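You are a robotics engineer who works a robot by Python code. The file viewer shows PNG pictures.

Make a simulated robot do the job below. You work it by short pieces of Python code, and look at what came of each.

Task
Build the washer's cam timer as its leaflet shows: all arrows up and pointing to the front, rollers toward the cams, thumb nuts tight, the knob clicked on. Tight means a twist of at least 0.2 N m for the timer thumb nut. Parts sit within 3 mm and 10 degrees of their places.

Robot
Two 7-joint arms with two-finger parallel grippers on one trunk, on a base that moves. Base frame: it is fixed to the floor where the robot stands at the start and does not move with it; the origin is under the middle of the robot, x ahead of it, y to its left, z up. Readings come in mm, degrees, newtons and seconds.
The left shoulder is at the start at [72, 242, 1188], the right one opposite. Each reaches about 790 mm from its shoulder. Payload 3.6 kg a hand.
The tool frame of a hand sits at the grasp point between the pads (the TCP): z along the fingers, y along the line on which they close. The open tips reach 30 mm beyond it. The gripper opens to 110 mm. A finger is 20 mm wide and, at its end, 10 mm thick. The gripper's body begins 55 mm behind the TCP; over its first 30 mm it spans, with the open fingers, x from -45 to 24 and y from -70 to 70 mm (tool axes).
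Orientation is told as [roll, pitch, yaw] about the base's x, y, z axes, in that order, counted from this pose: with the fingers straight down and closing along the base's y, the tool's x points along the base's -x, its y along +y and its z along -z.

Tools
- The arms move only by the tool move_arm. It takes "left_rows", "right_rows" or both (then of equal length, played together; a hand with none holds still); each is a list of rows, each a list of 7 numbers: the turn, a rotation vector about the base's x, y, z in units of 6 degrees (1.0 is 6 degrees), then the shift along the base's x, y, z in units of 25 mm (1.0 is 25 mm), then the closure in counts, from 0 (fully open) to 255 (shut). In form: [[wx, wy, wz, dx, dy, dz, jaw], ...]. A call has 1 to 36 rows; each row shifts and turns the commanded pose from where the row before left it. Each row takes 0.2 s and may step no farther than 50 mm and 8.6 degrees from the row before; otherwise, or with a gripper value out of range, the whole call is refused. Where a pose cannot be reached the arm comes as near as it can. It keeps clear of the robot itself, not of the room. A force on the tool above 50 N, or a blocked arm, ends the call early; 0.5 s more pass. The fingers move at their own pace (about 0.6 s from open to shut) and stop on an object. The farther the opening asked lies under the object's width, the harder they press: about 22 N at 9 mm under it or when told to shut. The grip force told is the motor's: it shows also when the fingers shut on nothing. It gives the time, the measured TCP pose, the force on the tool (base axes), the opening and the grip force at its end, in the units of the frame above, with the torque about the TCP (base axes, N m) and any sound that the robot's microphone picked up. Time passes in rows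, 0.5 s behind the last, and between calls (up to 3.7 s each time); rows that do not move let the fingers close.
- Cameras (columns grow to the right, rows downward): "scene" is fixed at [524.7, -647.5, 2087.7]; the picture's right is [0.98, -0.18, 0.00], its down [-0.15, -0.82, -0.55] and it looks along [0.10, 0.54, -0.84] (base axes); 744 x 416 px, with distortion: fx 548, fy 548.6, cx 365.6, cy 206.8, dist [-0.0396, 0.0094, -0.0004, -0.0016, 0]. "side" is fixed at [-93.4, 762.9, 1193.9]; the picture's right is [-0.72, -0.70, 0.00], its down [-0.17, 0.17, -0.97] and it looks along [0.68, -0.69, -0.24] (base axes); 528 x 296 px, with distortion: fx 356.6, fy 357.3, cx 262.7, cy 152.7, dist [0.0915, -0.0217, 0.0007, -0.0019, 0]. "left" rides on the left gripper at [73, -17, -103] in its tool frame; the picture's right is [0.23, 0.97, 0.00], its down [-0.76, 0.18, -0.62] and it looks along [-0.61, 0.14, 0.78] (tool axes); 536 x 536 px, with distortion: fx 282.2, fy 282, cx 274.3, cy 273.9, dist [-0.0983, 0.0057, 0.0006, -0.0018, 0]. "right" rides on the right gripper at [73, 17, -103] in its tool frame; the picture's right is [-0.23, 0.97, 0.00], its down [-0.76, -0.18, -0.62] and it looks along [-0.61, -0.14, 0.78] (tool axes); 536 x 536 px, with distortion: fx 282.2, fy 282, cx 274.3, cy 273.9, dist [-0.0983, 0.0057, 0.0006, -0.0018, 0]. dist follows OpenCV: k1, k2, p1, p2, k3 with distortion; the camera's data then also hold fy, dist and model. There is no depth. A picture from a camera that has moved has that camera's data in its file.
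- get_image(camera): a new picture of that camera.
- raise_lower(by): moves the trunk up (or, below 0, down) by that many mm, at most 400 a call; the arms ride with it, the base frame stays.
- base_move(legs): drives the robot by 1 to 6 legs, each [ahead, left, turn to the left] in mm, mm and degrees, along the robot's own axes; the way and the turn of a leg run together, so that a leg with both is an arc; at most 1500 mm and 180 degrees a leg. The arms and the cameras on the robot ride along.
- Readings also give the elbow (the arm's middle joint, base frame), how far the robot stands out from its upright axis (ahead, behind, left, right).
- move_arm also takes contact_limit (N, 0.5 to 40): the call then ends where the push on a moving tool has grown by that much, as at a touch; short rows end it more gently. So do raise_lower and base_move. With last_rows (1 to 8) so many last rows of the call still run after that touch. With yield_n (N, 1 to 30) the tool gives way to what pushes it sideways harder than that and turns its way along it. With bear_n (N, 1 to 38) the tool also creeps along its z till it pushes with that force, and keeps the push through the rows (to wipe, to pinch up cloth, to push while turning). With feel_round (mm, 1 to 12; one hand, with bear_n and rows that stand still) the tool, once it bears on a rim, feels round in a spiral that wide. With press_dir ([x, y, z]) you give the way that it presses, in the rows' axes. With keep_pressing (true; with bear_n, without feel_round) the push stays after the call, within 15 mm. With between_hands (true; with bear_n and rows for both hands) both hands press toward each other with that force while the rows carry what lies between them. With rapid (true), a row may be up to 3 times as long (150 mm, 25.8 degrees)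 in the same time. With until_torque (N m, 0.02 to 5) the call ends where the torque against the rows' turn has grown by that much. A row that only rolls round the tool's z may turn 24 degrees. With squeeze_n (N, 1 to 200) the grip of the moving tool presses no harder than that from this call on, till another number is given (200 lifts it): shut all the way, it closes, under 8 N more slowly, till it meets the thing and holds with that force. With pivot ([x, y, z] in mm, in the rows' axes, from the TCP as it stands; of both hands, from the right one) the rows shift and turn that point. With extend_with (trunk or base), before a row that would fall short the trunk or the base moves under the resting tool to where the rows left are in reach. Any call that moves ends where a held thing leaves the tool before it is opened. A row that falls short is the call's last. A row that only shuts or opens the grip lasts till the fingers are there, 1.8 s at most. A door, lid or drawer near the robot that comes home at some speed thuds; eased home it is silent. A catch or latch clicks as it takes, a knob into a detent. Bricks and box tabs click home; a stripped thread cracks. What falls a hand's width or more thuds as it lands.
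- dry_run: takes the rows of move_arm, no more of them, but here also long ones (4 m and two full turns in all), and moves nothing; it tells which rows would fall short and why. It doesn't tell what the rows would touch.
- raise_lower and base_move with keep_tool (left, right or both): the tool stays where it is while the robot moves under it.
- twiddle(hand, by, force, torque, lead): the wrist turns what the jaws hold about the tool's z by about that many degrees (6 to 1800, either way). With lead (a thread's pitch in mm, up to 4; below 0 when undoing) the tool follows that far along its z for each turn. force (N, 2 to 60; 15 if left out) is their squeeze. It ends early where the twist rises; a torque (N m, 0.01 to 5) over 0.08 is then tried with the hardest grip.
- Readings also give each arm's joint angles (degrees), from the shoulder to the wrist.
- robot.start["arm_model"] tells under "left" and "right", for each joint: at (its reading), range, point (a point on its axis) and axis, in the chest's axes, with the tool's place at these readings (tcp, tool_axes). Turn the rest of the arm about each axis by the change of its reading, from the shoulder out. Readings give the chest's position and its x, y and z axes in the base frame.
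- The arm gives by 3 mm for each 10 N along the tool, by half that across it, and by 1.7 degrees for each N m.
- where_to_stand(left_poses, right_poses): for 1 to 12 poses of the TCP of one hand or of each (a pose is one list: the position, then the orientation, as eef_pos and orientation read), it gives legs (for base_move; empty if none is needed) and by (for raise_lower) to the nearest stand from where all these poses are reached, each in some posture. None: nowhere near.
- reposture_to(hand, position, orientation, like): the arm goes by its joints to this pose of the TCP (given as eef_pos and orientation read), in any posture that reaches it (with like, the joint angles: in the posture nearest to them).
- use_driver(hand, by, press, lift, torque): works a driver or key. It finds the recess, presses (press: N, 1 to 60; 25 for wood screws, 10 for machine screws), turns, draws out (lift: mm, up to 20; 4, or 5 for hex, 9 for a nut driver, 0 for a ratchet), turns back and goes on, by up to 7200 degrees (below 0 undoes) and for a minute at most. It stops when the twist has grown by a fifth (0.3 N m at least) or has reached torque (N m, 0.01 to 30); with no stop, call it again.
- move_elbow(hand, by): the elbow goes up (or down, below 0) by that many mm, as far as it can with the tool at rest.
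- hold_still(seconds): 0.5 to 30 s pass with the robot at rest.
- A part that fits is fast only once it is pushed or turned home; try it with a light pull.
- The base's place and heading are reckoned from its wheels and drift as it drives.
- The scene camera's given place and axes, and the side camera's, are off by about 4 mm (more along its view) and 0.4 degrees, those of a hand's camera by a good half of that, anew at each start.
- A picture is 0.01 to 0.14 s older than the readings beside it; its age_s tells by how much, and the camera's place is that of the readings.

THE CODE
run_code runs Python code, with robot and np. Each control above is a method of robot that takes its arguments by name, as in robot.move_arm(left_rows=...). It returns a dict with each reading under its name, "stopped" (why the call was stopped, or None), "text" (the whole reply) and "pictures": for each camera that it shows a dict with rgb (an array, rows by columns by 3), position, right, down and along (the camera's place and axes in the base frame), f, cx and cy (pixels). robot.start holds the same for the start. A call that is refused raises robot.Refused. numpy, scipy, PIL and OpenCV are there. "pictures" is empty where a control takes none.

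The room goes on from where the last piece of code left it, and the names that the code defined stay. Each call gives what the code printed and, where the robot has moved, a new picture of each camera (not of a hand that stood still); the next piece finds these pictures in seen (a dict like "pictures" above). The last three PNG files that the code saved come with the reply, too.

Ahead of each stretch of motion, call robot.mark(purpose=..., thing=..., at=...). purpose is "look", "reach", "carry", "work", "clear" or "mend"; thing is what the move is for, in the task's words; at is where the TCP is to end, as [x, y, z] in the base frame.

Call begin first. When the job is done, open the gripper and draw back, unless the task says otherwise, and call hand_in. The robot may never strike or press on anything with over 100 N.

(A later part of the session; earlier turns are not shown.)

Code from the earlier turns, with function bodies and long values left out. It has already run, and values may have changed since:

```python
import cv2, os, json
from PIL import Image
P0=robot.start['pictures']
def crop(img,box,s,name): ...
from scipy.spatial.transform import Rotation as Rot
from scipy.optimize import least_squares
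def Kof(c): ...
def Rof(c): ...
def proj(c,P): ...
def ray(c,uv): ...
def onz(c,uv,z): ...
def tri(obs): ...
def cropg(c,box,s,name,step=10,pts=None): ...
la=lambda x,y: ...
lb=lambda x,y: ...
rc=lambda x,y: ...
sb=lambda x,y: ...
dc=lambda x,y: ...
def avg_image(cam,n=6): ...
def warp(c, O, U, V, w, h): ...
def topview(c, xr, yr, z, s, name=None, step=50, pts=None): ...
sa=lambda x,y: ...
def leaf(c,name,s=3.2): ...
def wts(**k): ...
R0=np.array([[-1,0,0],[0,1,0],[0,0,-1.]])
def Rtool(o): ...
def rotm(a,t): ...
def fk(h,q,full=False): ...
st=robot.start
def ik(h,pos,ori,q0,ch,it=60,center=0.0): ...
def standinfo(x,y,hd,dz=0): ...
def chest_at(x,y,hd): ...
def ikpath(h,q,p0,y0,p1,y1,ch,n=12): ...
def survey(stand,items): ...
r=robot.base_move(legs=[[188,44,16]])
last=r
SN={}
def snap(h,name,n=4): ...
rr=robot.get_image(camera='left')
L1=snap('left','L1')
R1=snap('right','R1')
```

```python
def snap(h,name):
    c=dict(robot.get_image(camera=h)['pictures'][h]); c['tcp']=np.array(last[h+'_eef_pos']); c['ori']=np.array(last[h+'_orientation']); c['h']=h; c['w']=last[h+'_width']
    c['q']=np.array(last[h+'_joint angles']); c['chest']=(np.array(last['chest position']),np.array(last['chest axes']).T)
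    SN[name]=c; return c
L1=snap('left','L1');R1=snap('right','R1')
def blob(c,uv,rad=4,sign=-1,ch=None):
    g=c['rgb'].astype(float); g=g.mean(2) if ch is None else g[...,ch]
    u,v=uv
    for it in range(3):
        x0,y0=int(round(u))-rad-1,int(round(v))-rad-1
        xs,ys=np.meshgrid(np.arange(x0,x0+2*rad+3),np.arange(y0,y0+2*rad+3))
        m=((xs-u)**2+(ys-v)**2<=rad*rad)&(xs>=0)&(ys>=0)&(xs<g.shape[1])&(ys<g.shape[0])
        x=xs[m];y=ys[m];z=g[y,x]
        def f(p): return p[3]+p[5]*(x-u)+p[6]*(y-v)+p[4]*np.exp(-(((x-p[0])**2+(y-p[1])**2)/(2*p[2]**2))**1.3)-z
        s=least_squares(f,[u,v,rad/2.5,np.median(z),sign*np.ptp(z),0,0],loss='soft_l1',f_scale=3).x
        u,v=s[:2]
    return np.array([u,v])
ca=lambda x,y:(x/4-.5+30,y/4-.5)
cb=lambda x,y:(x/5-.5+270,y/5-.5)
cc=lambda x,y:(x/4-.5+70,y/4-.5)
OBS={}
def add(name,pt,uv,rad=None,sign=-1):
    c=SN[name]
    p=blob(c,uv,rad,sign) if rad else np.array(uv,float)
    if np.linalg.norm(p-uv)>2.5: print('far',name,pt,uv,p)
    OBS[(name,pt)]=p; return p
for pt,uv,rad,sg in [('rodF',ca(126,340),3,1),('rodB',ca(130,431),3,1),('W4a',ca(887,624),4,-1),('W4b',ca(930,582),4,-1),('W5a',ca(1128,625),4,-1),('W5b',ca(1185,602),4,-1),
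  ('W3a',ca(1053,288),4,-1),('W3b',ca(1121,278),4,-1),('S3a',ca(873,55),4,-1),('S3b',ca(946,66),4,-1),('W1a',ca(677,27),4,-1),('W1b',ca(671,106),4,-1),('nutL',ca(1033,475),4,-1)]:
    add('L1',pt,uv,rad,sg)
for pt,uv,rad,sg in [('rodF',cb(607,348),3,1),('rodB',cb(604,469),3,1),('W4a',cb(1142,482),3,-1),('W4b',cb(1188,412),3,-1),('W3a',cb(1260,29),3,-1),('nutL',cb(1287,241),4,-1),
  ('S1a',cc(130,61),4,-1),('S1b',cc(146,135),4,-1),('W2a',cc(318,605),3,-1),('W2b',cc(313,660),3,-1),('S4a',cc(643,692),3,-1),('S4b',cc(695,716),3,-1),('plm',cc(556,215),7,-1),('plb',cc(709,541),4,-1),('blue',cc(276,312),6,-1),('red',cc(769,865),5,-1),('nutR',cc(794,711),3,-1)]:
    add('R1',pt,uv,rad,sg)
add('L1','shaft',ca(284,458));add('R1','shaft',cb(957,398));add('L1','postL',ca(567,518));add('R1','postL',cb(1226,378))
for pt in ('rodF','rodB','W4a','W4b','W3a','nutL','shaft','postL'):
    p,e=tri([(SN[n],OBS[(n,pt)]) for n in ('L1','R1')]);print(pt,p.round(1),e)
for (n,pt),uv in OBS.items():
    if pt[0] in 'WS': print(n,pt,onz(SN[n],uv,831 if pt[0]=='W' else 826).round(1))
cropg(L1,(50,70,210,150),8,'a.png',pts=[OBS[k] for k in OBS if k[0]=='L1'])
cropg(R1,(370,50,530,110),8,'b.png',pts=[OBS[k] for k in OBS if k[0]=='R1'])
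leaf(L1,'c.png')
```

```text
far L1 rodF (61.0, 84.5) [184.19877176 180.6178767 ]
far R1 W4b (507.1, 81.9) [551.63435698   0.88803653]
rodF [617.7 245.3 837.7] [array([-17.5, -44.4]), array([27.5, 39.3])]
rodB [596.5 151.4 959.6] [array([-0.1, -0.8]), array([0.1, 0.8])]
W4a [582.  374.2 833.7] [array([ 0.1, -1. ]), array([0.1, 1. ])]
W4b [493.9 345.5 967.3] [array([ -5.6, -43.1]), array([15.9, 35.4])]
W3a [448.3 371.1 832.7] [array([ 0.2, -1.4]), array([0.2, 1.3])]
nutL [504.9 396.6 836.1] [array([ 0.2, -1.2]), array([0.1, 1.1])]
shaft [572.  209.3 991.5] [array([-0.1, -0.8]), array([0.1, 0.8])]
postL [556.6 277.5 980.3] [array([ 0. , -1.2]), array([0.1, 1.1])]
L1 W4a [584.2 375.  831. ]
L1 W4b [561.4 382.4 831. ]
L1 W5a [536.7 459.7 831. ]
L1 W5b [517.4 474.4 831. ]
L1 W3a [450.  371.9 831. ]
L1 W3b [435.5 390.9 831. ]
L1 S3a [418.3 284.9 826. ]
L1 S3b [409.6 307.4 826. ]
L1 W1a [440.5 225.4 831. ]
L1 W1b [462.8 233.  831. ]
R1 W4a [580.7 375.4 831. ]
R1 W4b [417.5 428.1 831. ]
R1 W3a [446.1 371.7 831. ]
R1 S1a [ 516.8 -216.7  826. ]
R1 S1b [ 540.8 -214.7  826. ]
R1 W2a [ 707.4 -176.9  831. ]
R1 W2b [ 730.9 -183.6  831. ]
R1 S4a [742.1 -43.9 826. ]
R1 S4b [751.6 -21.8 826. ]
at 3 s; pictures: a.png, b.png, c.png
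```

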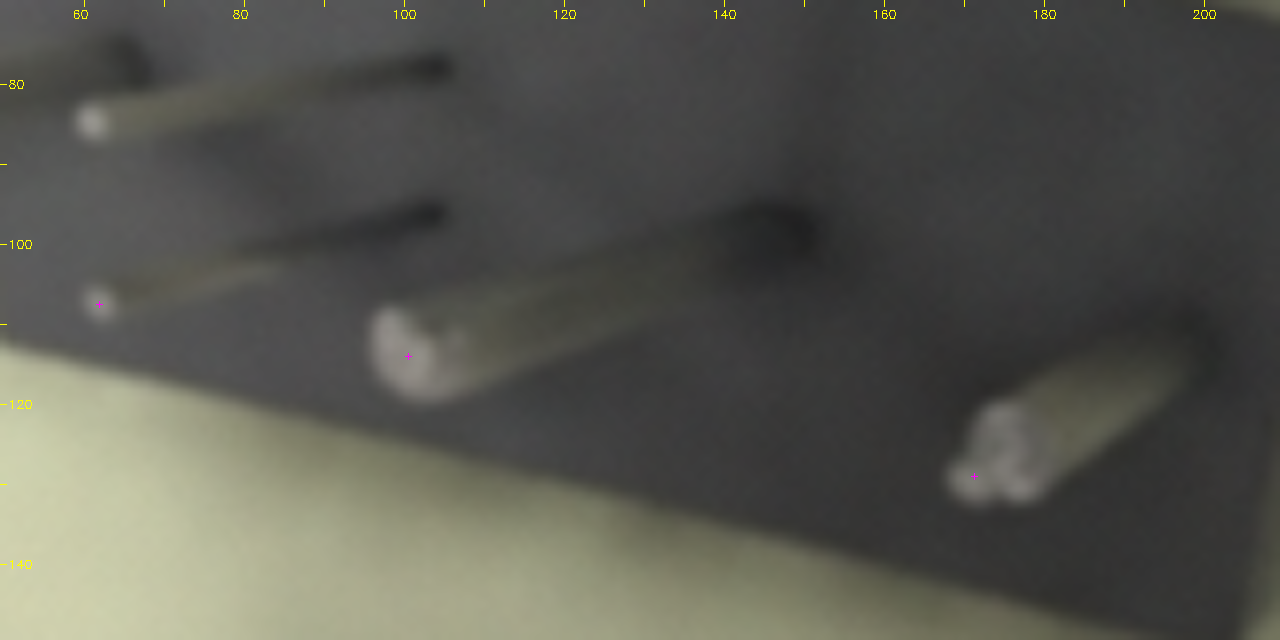

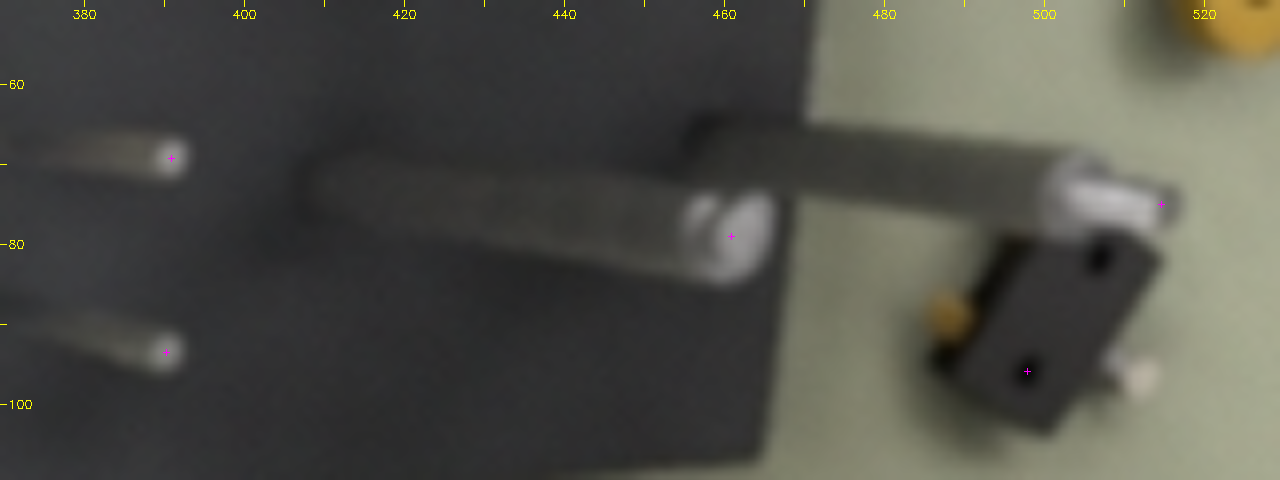

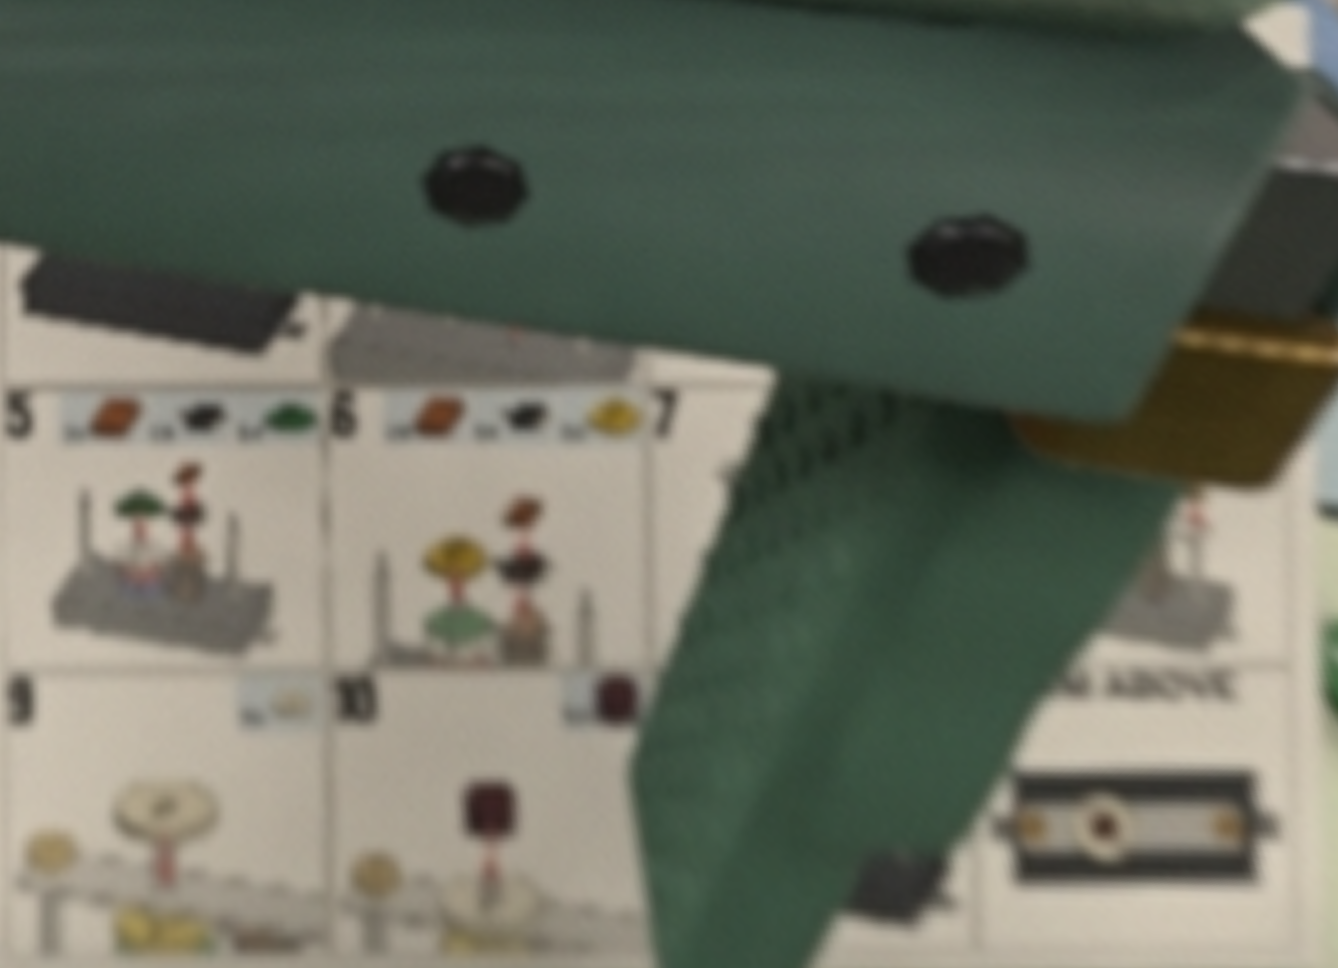

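```python
def blob(c,uv,rad=4,sign=-1,ch=None):
    g=c['rgb'].astype(float); g=g.mean(2) if ch is None else g[...,ch]
    u,v=uv;u0,v0=uv;lim=max(1.5,rad*0.5)
    for it in range(3):
        x0,y0=int(round(u))-rad-1,int(round(v))-rad-1
        xs,ys=np.meshgrid(np.arange(x0,x0+2*rad+3),np.arange(y0,y0+2*rad+3))
        m=((xs-u)**2+(ys-v)**2<=rad*rad)&(xs>=0)&(ys>=0)&(xs<g.shape[1])&(ys<g.shape[0])
        x=xs[m];y=ys[m];z=g[y,x]*sign
        def f(p): return p[3]+p[4]*np.exp(-(((x-p[0])**2+(y-p[1])**2)/(2*p[2]**2))**1.3)-z
        s=least_squares(f,[u,v,rad/2.5,np.percentile(z,25),np.ptp(z)+1],bounds=([u0-lim,v0-lim,0.6,-300,0],[u0+lim,v0+lim,rad,300,400]),loss='soft_l1',f_scale=3).x
        u,v=np.clip(s[0],u0-lim+1e-3,u0+lim-1e-3),np.clip(s[1],v0-lim+1e-3,v0+lim-1e-3)
    return np.array([u,v])
print(add('L1','rodF',ca(126,340),3,1),add('R1','W4b',cb(1188,412),3,-1))
def camnom(h):
    s=-1 if h=='left' else 1; az=np.radians(13.17); pt=np.radians(38.5)
    e=np.array([np.cos(az),s*np.sin(az),0])
    al=-e*np.sin(pt)+np.array([0,0,np.cos(pt)]); rt=np.array([-s*np.sin(az),np.cos(az),0]); dn=np.cross(al,rt)
    return 75*e+[0,0,-102.6],np.array([rt,dn,al])
def toolof(c):
    p,M=camnom(c['h']); Rt=Rof(c).T@M
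    return c['position']-Rt@p,Rt
def eul(Rt): return Rot.from_matrix(Rt@R0.T).as_euler('xyz',degrees=True)
def pose(h):
    c=dict(robot.get_image(camera=h)['pictures'][h]);c['h']=h; return toolof(c)
for h in ('left','right'):
    print(camnom(h)); p,Rt=pose(h); print(p.round(2),eul(Rt).round(2))
YAW={'left':16.1,'right':16.1}   # unwrapped yaw
def curyaw(h,Rt):
    y=eul(Rt)[2]; return y+360*np.round((YAW[h]-y)/360)
def dense(P,rad):
    P=[np.array(p,float) for p in P];out=[P[0]]
    for i in range(1,len(P)-1):
        a,b,c=P[i-1],P[i],P[i+1];la_,lc=np.linalg.norm(b-a),np.linalg.norm(c-b)
        r1=min(rad,la_*(0.5 if i>1 else 0.7));r2=min(rad,lc*(0.5 if i<len(P)-2 else 0.7))
        s=b+(a-b)/la_*r1;e=b+(c-b)/lc*r2
        for t in np.linspace(0,1,16): out.append((1-t)**2*s+2*t*(1-t)*b+t*t*e)
    out.append(P[-1]);out=np.array(out)
    s=np.r_[0,np.cumsum(np.linalg.norm(np.diff(out,axis=0),axis=1))]
    return out,s
def ease(t,a=0.25):
    t=np.clip(t,0,1);v=1/(1-a)
    return np.where(t<a,v*t*t/(2*a),np.where(t>1-a,1-v*(1-t)**2/(2*a),v*(t-a/2)))
def cnt(w): return float(np.clip(255*(1-w/110.),0,255))
JAW={'left':0.,'right':0.}
def plan(h,wps,yaw=None,w=None,span=(0,1),step=40,turn=8.2,rad=50,n=None,nmin=2,jaw_at=0,tilt=(0,0),a=0.25):
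    p0,Rt=pose(h);y0=curyaw(h,Rt);e0=eul(Rt)
    yaw=y0 if yaw is None else yaw
    pts,s=dense([p0]+list(wps),rad)
    def build(n):
        t=np.linspace(0,1,n+1);u=ease(t,a)*s[-1]
        P=np.stack([np.interp(u,s,pts[:,i]) for i in range(3)],1)
        f=ease((t-span[0])/(span[1]-span[0]),0.15);Y=y0+(yaw-y0)*f;g=ease(t)
        Rs=[Rtool([e0[0]*(1-k)+tilt[0]*k,e0[1]*(1-k)+tilt[1]*k,y]) for k,y in zip(g,Y)]
        rows=[]
        for i in range(n):
            j=JAW[h] if (w is None or t[i+1]<jaw_at) else cnt(w)
            rows.append([*(np.degrees(Rot.from_matrix(Rs[i+1]@Rs[i].T).as_rotvec())/6),*((P[i+1]-P[i])/25),j])
        return np.array(rows),P,Y
    if n is None:
        for n in range(nmin,37):
            rows,P,Y=build(n)
            if np.linalg.norm(rows[:,3:6],axis=1).max()*25<=step and np.linalg.norm(rows[:,:3],axis=1).max()*6<=turn:break
    rows,P,Y=build(n)
    return dict(h=h,rows=rows.tolist(),P=P,Y=Y,n=n)
LOG=[]
def report(r,hs):
    print('t',r['time'],'stopped:',r['stopped'])
    extra=[l for l in r['text'].split('\n') if not any(l.startswith(k) for k in('time','left_','right_','trunk travel','robot x','stands out','chest'))]
    if extra: print(extra)
    for h in hs:
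        p,Rt=pose(h);YAW[h]=curyaw(h,Rt);LOG.append((h,p,eul(Rt),np.array(r[h+'_eef_pos']),np.array(r[h+'_orientation'])))
        print(h,'cam-pose',p.round(2),eul(Rt).round(2),'read',r[h+'_eef_pos'],'F',r[h+'_ft_force'],'M',r[h+'_moment'],'w',r[h+'_width'],'g',r[h+'_grasp_force'],'q',r[h+'_joint angles'],'elb',r[h+'_elbow'])
def run(*pl,dry=True,**kw):
    global last
    a={p['h']+'_rows':p['rows'] for p in pl}
    if dry:
        t=robot.dry_run(**a)['text']
        if 'short' in t and 'no row' not in t.lower(): print('DRY:',t); return None
    last=robot.move_arm(**a,**kw)
    for p in pl:
        JAW[p['h']]=p['rows'][-1][6]
        if last['stopped'] is None and 'Y' in p: YAW[p['h']]=p['Y'][-1]
    report(last,[p['h'] for p in pl]); return last
pl=plan('left',[[470,381,1000],[442,381,900]],yaw=-142.7,w=62,rad=80)
pr=plan('right',[[600,-172,1040],[600,-172,905]],yaw=-10,w=48,n=pl['n'],rad=120)
print(pl['n'],robot.dry_run(left_rows=pl['rows'],right_rows=pr['rows'])['text'])
```

```text
[61.23098393 84.85268824] [506.98581883  81.906256  ]
(array([  73.02737502,  -17.08808056, -102.6       ]), array([[ 0.22784107,  0.97369833,  0.        ],
       [-0.76202426,  0.17831028, -0.62251464],
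       [-0.60614146,  0.1418344 ,  0.78260816]]))
[ 519.31  380.9  1196.6 ] [-0.02 -0.   16.15]
(array([  73.02737502,   17.08808056, -102.6       ]), array([[-0.22784107,  0.97369833,  0.        ],
       [-0.76202426, -0.17831028, -0.62251464],
       [-0.60614146, -0.1418344 ,  0.78260816]]))
[ 652.38   26.84 1205.19] [-1.000e-02  1.000e-02  1.619e+01]
23 every row is in reach
at 3 s; pictures: scene, side
```

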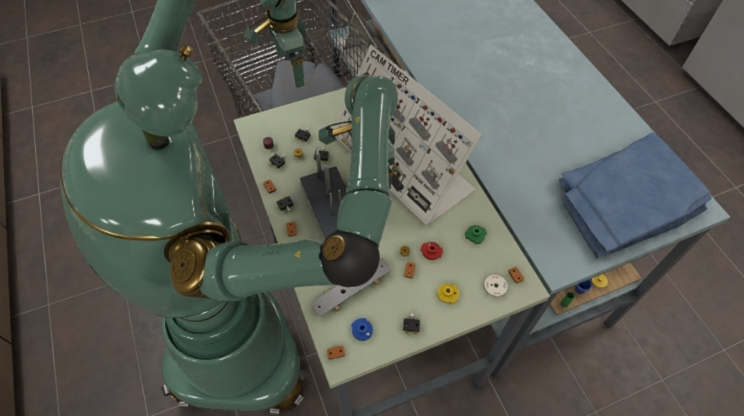

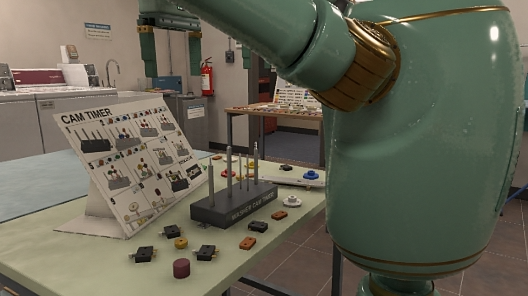

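```python
robot.mark(purpose='reach',thing='first switch',at=[442,381,900])
run(pl,pr,dry=False)
L2=snap('left','L2');R2=snap('right','R2')
cropg(L2,(100,0,436,300),4,'a.png');cropg(R2,(120,30,420,300),4,'b.png')
```

```text
t 7.9 stopped: None
["left joints allow a turn about the tool's z of: [130.0, -220.0]", "right joints allow a turn about the tool's z of: [300.0, -40.0]"]
left cam-pose [441.14 380.58 900.23] [-8.0000e-02 -3.5000e-01 -1.4294e+02] read [440.0, 378.8, 899.7] F [0.2, -0.2, 0.2] M [-0.03, 0.0, 0.0] w 62.0 g 0.2 q [57.0, 57.2, -66.2, 135.1, 107.0, -118.8, -46.8] elb [257.7, 603.7, 1069.3]
right cam-pose [ 598.46 -171.37  905.81] [-0.02 -0.16 -9.73] read [599.2, -170.1, 905.4] F [-0.8, -0.1, -0.1] M [0.01, -0.04, 0.01] w 48.2 g 0.0 q [104.7, 81.7, -117.2, 131.8, -129.5, 88.0, -128.0] elb [469.3, -413.5, 1180.9]
at 8 s; pictures: scene, right, left, side, a.png, b.png
```

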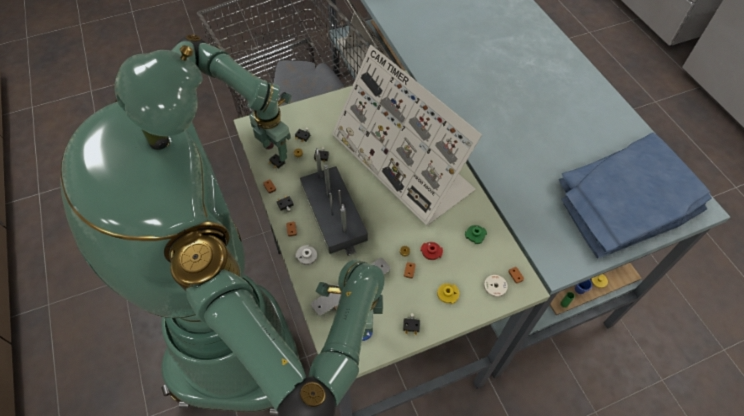

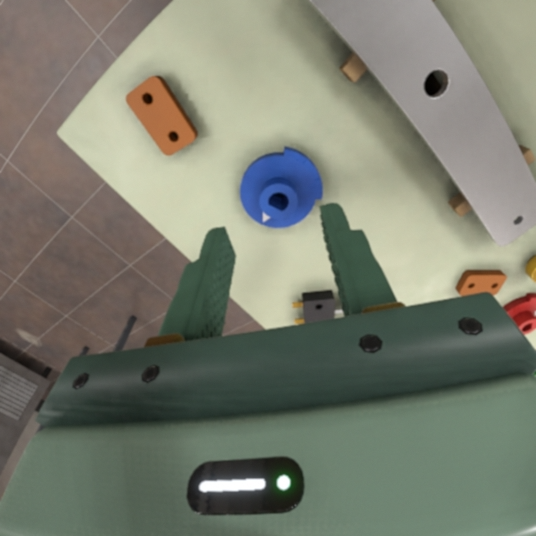

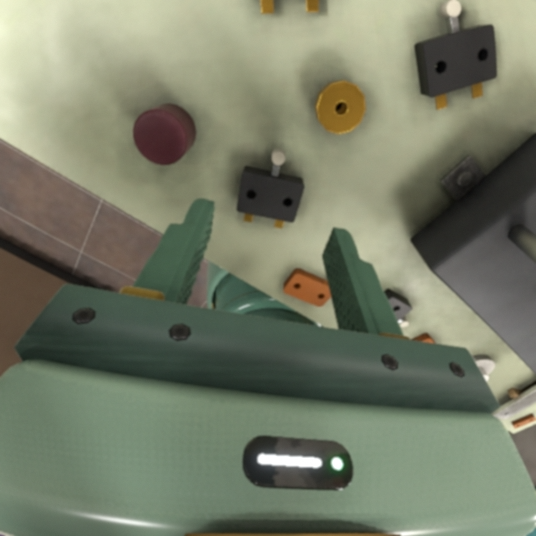

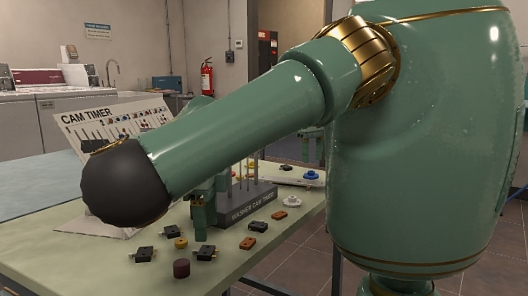

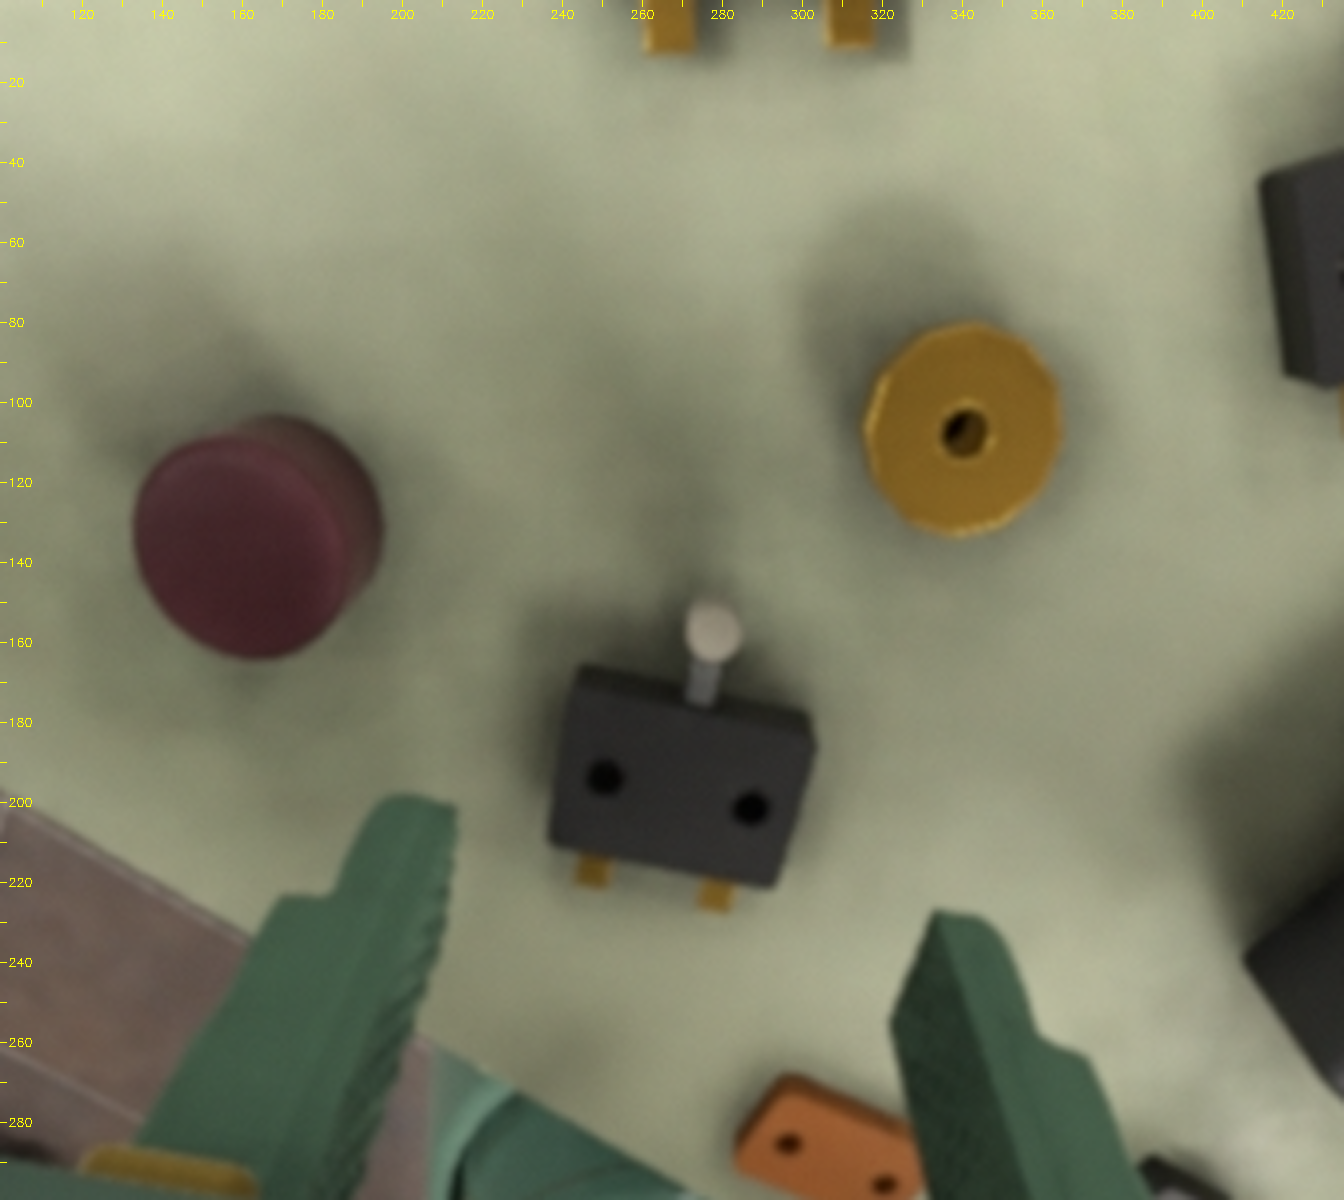

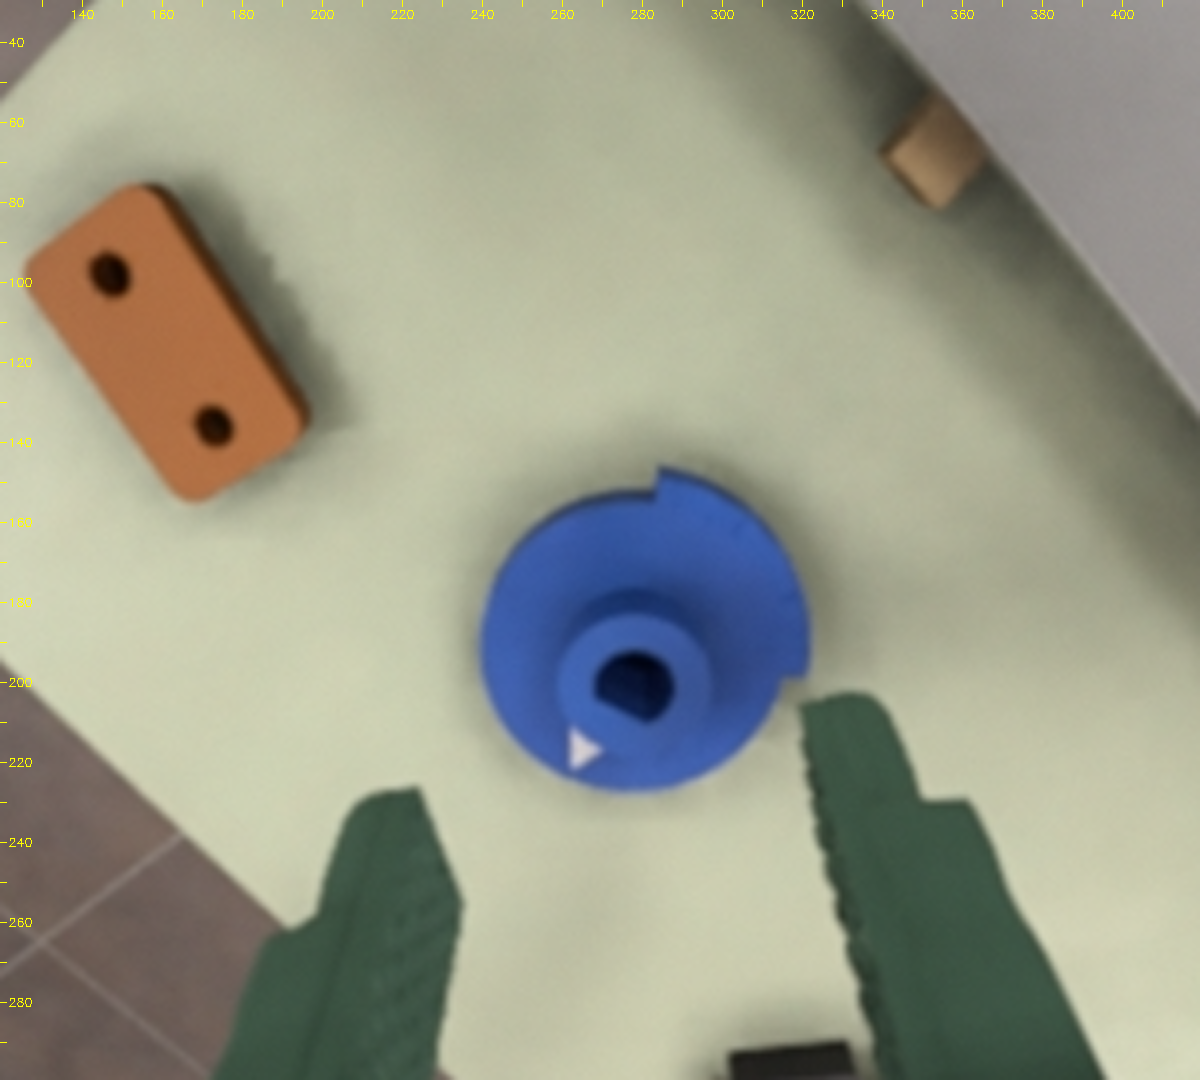

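```python
ca=lambda x,y:(x/4-.5+100,y/4-.5)
cb=lambda x,y:(x/4-.5+120,y/4-.5+30)
for pt,uv,rad in [('W3b',ca(605,777),7),('W3a',ca(751,808),7),('S3b',ca(789,1143),5),('S3a',ca(884,1185),5),('W4b',(440.5,67),9),('W4a',(483,54),9)]:
    print(pt,add('L2',pt,uv,rad))
add('L2','nutL',ca(965,432))
for pt,uv,rad in [('S1a',cb(110,274),8),('S1b',cb(214,426),8),('S4a',(475,285),4),('S4b',(494,285),4),('plb',(518.5,220.5),6)]:
    print(pt,add('R2',pt,uv,rad))
add('R2','plm',(436,83.5))
add('R2','blue',cb(634,686))
# start pictures
SN['L0']=P0['left'];SN['R0']=P0['right']
for pt,uv,rad in [('S1a',la(87,187),3),('S1b',la(106,256),3),('plm',la(499,412),5),('S2a',la(1108,204),3),('S2b',la(1184,219),3),('W1a',lb(159,211),3),('W1b',lb(165,288),3),('S3a',lb(359,186),3),('S3b',lb(435,177),3),
   ('W3a',lb(575,355),3),('W3b',lb(647,327),3),('W4a',lb(443,689),3),('W4b',lb(483,642),3),('W5a',lb(693,630),3),('W5b',lb(751,596),3),('pla',la(390,213),3)]:
    add('L0',pt,uv,rad)
for pt,uv,rad in [('S1a',rc(197,482),3),('S1b',rc(215,533),3),('plm',rc(559,531),5),('pla',rc(471,399),3),('plb',rc(683,722),3),('S2a',rc(1031,168),3),('S2b',rc(1088,160),3),('W1a',rc(1254,90),3),('W1b',rc(1264,148),3),('W2a',rc(364,826),3),('W2b',rc(360,863),3),('S4a',rc(623,829),3),('S4b',rc(666,835),3)]:
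    add('R0',pt,uv,rad)
def ptool(c,P,d=np.zeros(6)):
    p,M=camnom(c['h']);cc_=dict(c);M2=M@Rot.from_rotvec(np.radians(d[3:])).as_matrix().T
    cc_['position']=p+d[:3];cc_['right'],cc_['down'],cc_['along']=M2
    return proj(cc_,P)
for c in (L2,R2):
    w=c['w']/2;print(ptool(c,[[10,w,30],[-10,w,30],[10,-w,30],[-10,-w,30]]).round(1))
print(ca(937,912),ca(891,1022),ca(457,807));print(cb(801,706),cb(418,788),cb(464,902))
cropg(L2,(400,20,520,120),7,'a.png',pts=[OBS[k] for k in OBS if k[0]=='L2'])
cropg(R2,(400,50,536,310),4,'b.png',pts=[OBS[k] for k in OBS if k[0]=='R2'])
```

```text
W3b [250.88013634 193.97732919]
W3a [287.31906953 201.65698449]
S3b [296.73425189 285.63640673]
S3a [320.61205962 295.91214538]
W4b [440.46163378  66.57271841]
W4a [482.11152582  54.37466447]
S1a [147.19046269  98.231411  ]
S1b [173.03505476 135.99378935]
S4a [473.001      284.70570857]
S4b [494.11053438 285.30878243]
plb [518.14664604 219.63544029]
[[335.3 225.2]
 [323.  255.2]
 [218.6 200.2]
 [214.4 233.8]]
[[316.3 203. ]
 [321.5 236.3]
 [225.4 222.4]
 [237.  252.9]]
(333.75, 227.5) (322.25, 255.0) (213.75, 201.25)
(319.75, 206.0) (224.0, 226.5) (235.5, 255.0)
at 8 s; pictures: a.png, b.png
```

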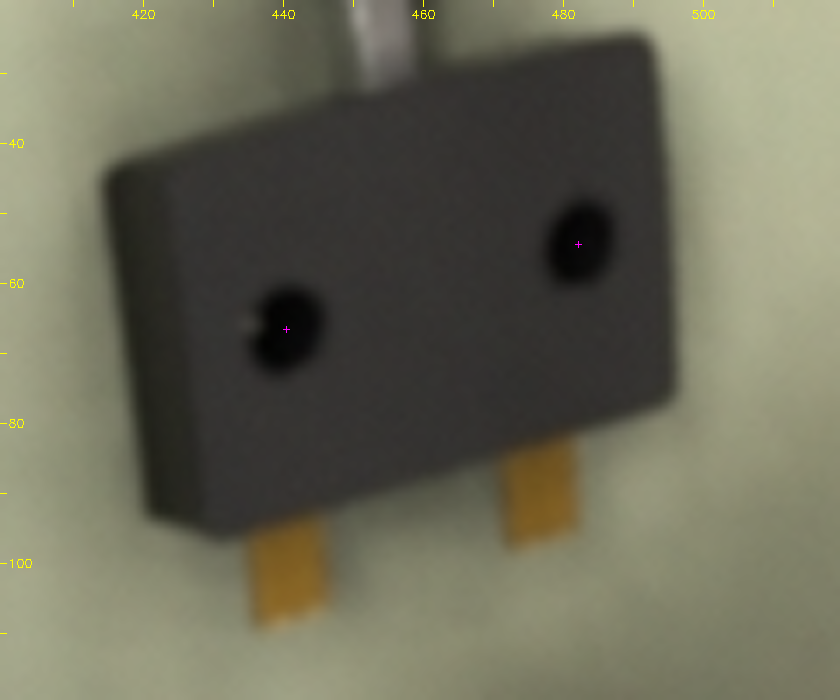

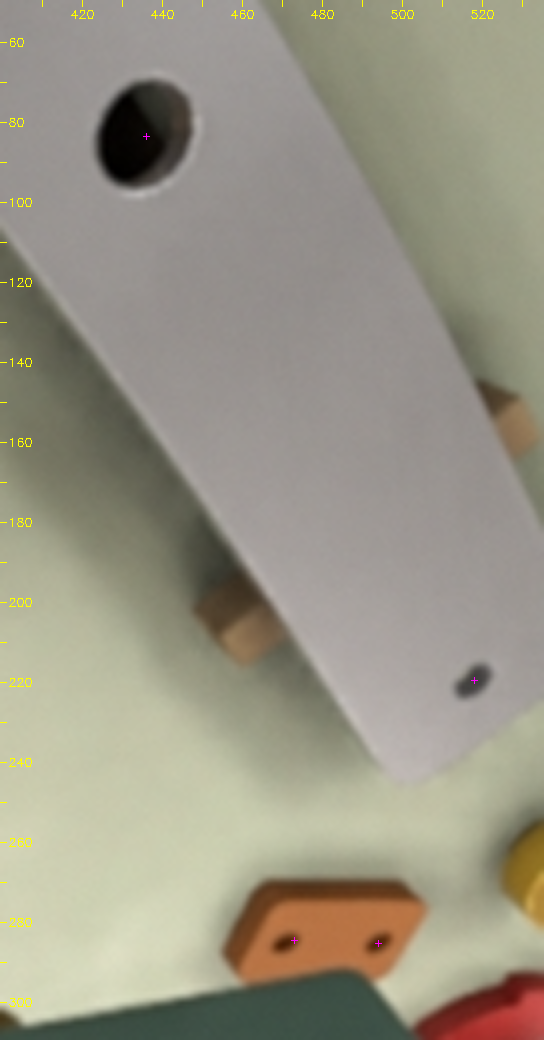

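```python
add('R2','S4a',(471,285.3),4)
for n in ('L0','R0'): SN[n]['stand']=0
STAND=1
for n in ('L1','R1','L2','R2'): SN[n]['stand']=1
def snap(h,name):
    c=dict(robot.get_image(camera=h)['pictures'][h]); c['tcp']=np.array(last[h+'_eef_pos']); c['ori']=np.array(last[h+'_orientation']); c['h']=h; c['w']=last[h+'_width']
    c['q']=np.array(last[h+'_joint angles']); c['chest']=(np.array(last['chest position']),np.array(last['chest axes']).T); c['stand']=STAND
    SN[name]=c; return c
DEL={'left':np.zeros(6),'right':np.zeros(6)}
def corr(c,d=None,e=None,g=None):
    """camera with mount correction d, pose error e, frame drift g"""
    d=DEL[c['h']] if d is None else d
    p,Rt=toolof(c);pn,M=camnom(c['h'])
    if e is not None: p=p+e[:3];Rt=Rot.from_rotvec(np.radians(e[3:])).as_matrix()@Rt
    if g is not None:
        Rg=Rot.from_rotvec(np.radians(g[3:])).as_matrix();o=np.array([580,150,900.]);p=Rg@(p-o)+o+g[:3];Rt=Rg@Rt
    M2=M@Rot.from_rotvec(np.radians(d[3:])).as_matrix().T
    o=dict(c);o['position']=p+Rt@(pn+d[:3]);o['right'],o['down'],o['along']=M2@Rt.T
    return o
PT={}
def BA(ref=None,sp=0.25,sr=0.05,verbose=True,names=None):
    ref=STAND if ref is None else ref
    obs={k:v for k,v in OBS.items() if names is None or k[0] in names}
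    cntp={}
    for n,p in obs: cntp.setdefault(p,[]).append(n)
    pts=[p for p in cntp if len(cntp[p])>=2]
    ims=sorted({n for n,p in obs if p in pts}); stands=sorted({SN[n]['stand'] for n in ims}-{ref})
    X0=np.array([tri([(corr(SN[n]),obs[(n,p)]) for n in cntp[p]])[0] for p in pts])
    ni,ns=len(ims),len(stands)
    per={n:[(i,obs[(n,p)]) for i,p in enumerate(pts) if (n,p) in obs] for n in ims}
    groups=[[i for i,p in enumerate(pts) if len(p)==3 and p[0]==k and p[1].isdigit()] for k in 'WS']
    pairs=[(pts.index(p),pts.index(p[:-1]+'b')) for p in pts if len(p)==3 and p[1].isdigit() and p[2]=='a' and p[:-1]+'b' in pts]
    if 'rodF' in pts and 'rodB' in pts: pairs.append((pts.index('rodF'),pts.index('rodB')))
    def unpack(x):
        return {'left':x[:6],'right':x[6:12]},x[12:12+6*ni].reshape(-1,6),x[12+6*ni:12+6*ni+6*ns].reshape(-1,6),x[12+6*ni+6*ns:].reshape(-1,3)
    def res(x,detail=False):
        d,E,G,X=unpack(x);r=[];det={}
        for j,n in enumerate(ims):
            c=SN[n];g=G[stands.index(c['stand'])] if c['stand']!=ref else None
            cc_=corr(c,d[c['h']],E[j],g)
            e=proj(cc_,X[[i for i,_ in per[n]]])-np.array([u for _,u in per[n]]);det[n]=e
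            wt=np.array([WT.get((n,pts[i]),WT.get(pts[i],1)) for i,_ in per[n]])
            r.append((e*wt[:,None]).ravel()/0.25)
        if detail: return det
        r.append((E/np.array([sp]*3+[sr]*3)).ravel())
        r.append((G/np.array([10,10,0.7,0.08,0.08,1])).ravel())
        for h in d: r.append(d[h]/np.array([1.5,1.5,1.5,.2,.2,.2]))
        for gI in groups:
            if len(gI)>1: r.append((X[gI,2]-X[gI,2].mean())/0.15)
        for a,b in pairs: r.append([(np.linalg.norm(X[a]-X[b])-24)/0.2,(X[a,2]-X[b,2])/0.1])
        return np.concatenate(r)
    x0=np.r_[DEL['left'],DEL['right'],np.zeros(6*ni+6*ns),X0.ravel()]
    s=least_squares(res,x0,loss='soft_l1',f_scale=2,x_scale='jac',max_nfev=40)
    d,E,G,X=unpack(s.x);cov=np.linalg.pinv(s.jac.T@s.jac);sd=unpack(np.sqrt(np.diag(cov)))
    for h in d: DEL[h]=d[h].copy()
    for i,p in enumerate(pts): PT[p]=X[i].copy()
    for j,n in enumerate(ims): SN[n]['E']=E[j].copy()
    if verbose:
        for h in d: print(h,d[h].round(2),'+-',sd[0][h].round(2))
        print('drift',G.round(2))
        det=res(s.x,True)
        for j,n in enumerate(ims): print(n,'E',E[j].round(2),'rms',np.sqrt((det[n]**2).mean()).round(2),[(pts[i],e.round(1).tolist()) for (i,_),e in zip(per[n],det[n]) if np.abs(e).max()>0.6])
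        print('; '.join('%s %s'%(p,X[i].round(2).tolist()) for i,p in enumerate(pts) if verbose is True or p in verbose))
WT={'shaft':0.4,'postL':0.4,'nutL':0.5,'plm':0.6,'blue':0.6}
BA()
```

```text
left [ 0.87  1.75 -1.52  0.    0.03 -0.19] +- [0.63 0.61 1.29 0.09 0.1  0.12]
right [-0.67  2.55  1.52  0.   -0.05  0.15] +- [0.94 1.   1.29 0.08 0.08 0.11]
drift [[-0.85  2.51  0.31 -0.02 -0.02  0.26]]
L0 E [-0.    0.06  0.09  0.01 -0.01 -0.  ] rms 0.11 []
L1 E [-0.02 -0.09 -0.03 -0.02  0.    0.  ] rms 0.11 []
L2 E [ 0.02 -0.06 -0.02 -0.   -0.01  0.01] rms 0.07 []
R0 E [ 0.   -0.06 -0.05 -0.03 -0.    0.  ] rms 0.1 []
R1 E [ 0.06  0.11  0.15  0.04  0.01 -0.03] rms 0.09 []
R2 E [-0.07  0.03 -0.13 -0.    0.    0.01] rms 0.09 []
rodF [572.91, 148.19, 960.68]; rodB [596.39, 153.16, 960.69]; W4a [582.17, 376.42, 832.99]; W4b [559.47, 383.88, 832.99]; W5a [534.49, 460.97, 833.01]; W5b [515.3, 475.42, 833.01]; W3a [448.44, 372.95, 833.02]; W3b [433.78, 391.95, 833.03]; S3a [416.89, 286.09, 829.24]; S3b [408.12, 308.4, 829.24]; W1a [439.18, 226.63, 833.03]; W1b [461.87, 234.35, 833.03]; nutL [505.22, 398.92, 835.27]; S1a [516.86, -211.15, 829.22]; S1b [540.69, -209.32, 829.22]; W2a [706.25, -172.68, 833.02]; W2b [729.34, -179.29, 833.02]; S4a [740.64, -40.65, 829.25]; S4b [750.19, -18.66, 829.24]; plm [568.86, -63.72, 839.03]; plb [675.84, -11.85, 839.44]; blue [600.32, -166.86, 838.37]; shaft [572.06, 210.77, 992.16]; postL [556.78, 279.14, 980.31]; S2a [459.87, 134.09, 829.24]; S2b [459.36, 158.07, 829.24]; pla [505.81, -94.48, 838.44]
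at 8 s; pictures: none, as the robot has not moved
```

```python
def mosaic(items,name,s=10,cols=3,half=20):
    tiles=[]
    for it in items:
        c,uv=it[:2];pts=it[2] if len(it)>2 else None
        x0=int(np.clip(round(uv[0])-half,0,c['rgb'].shape[1]-2*half));y0=int(np.clip(round(uv[1])-half,0,c['rgb'].shape[0]-2*half))
        im=c['rgb'][y0:y0+2*half,x0:x0+2*half].astype(float);lo,hi=np.percentile(im,0.5),np.percentile(im,99.5)
        im=(np.clip((im-lo)/(hi-lo),0,1)**0.8*255).astype(np.uint8)
        im=cv2.resize(im,None,fx=s,fy=s,interpolation=cv2.INTER_CUBIC)
        for x in range((x0//5+1)*5,x0+2*half,5):
            X=int((x-x0+.5)*s);cv2.line(im,(X,0),(X,6),(255,0,255),1)
            if x%10==0:cv2.putText(im,str(x),(X-12,18),0,.4,(255,0,255),1)
        for y in range((y0//5+1)*5,y0+2*half,5):
            Y=int((y-y0+.5)*s);cv2.line(im,(0,Y),(6,Y),(255,0,255),1)
            if y%10==0:cv2.putText(im,str(y),(8,Y+4),0,.4,(255,0,255),1)
        if pts is not None:
            for p in np.atleast_2d(pts):
                q=(int(round((p[0]-x0+.5)*s-.5)),int(round((p[1]-y0+.5)*s-.5)))
                if len(np.atleast_2d(pts))>12: cv2.circle(im,q,1,(255,0,0),-1)
                else: cv2.drawMarker(im,q,(255,0,0),0,9,1)
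        tiles.append(im)
    while len(tiles)%cols: tiles.append(np.zeros_like(tiles[0]))
    Image.fromarray(np.vstack([np.hstack(tiles[i:i+cols]) for i in range(0,len(tiles),cols)])).save(name)
def tips(c):
    w=c['w']/2;return ptool(c,[[10,w,30],[-10,w,30],[10,-w,30],[-10,-w,30]],DEL[c['h']])
it=[]
for c in (L1,L2,R1,R2):
    t=tips(c);print(t.round(1).tolist());it+=[(c,t[:2].mean(0),t),(c,t[2:].mean(0),t)]
mosaic(it,'a.png',s=6,cols=4,half=28)
mosaic([(R2,(60,132)),(R1,(62,14)),(P0['right'],(220,170)),(L1,(450,73)),(P0['left'],(498,129))],'b.png')
```

```text
[[371.3, 234.2], [356.9, 262.5], [167.4, 190.1], [166.9, 224.6]]
[[330.7, 224.8], [318.8, 254.6], [215.0, 199.8], [211.0, 233.1]]
[[373.9, 191.2], [374.9, 226.1], [166.7, 235.8], [182.1, 264.5]]
[[311.7, 203.8], [317.4, 237.3], [220.3, 223.6], [232.4, 254.2]]
at 8 s; pictures: a.png, b.png
```

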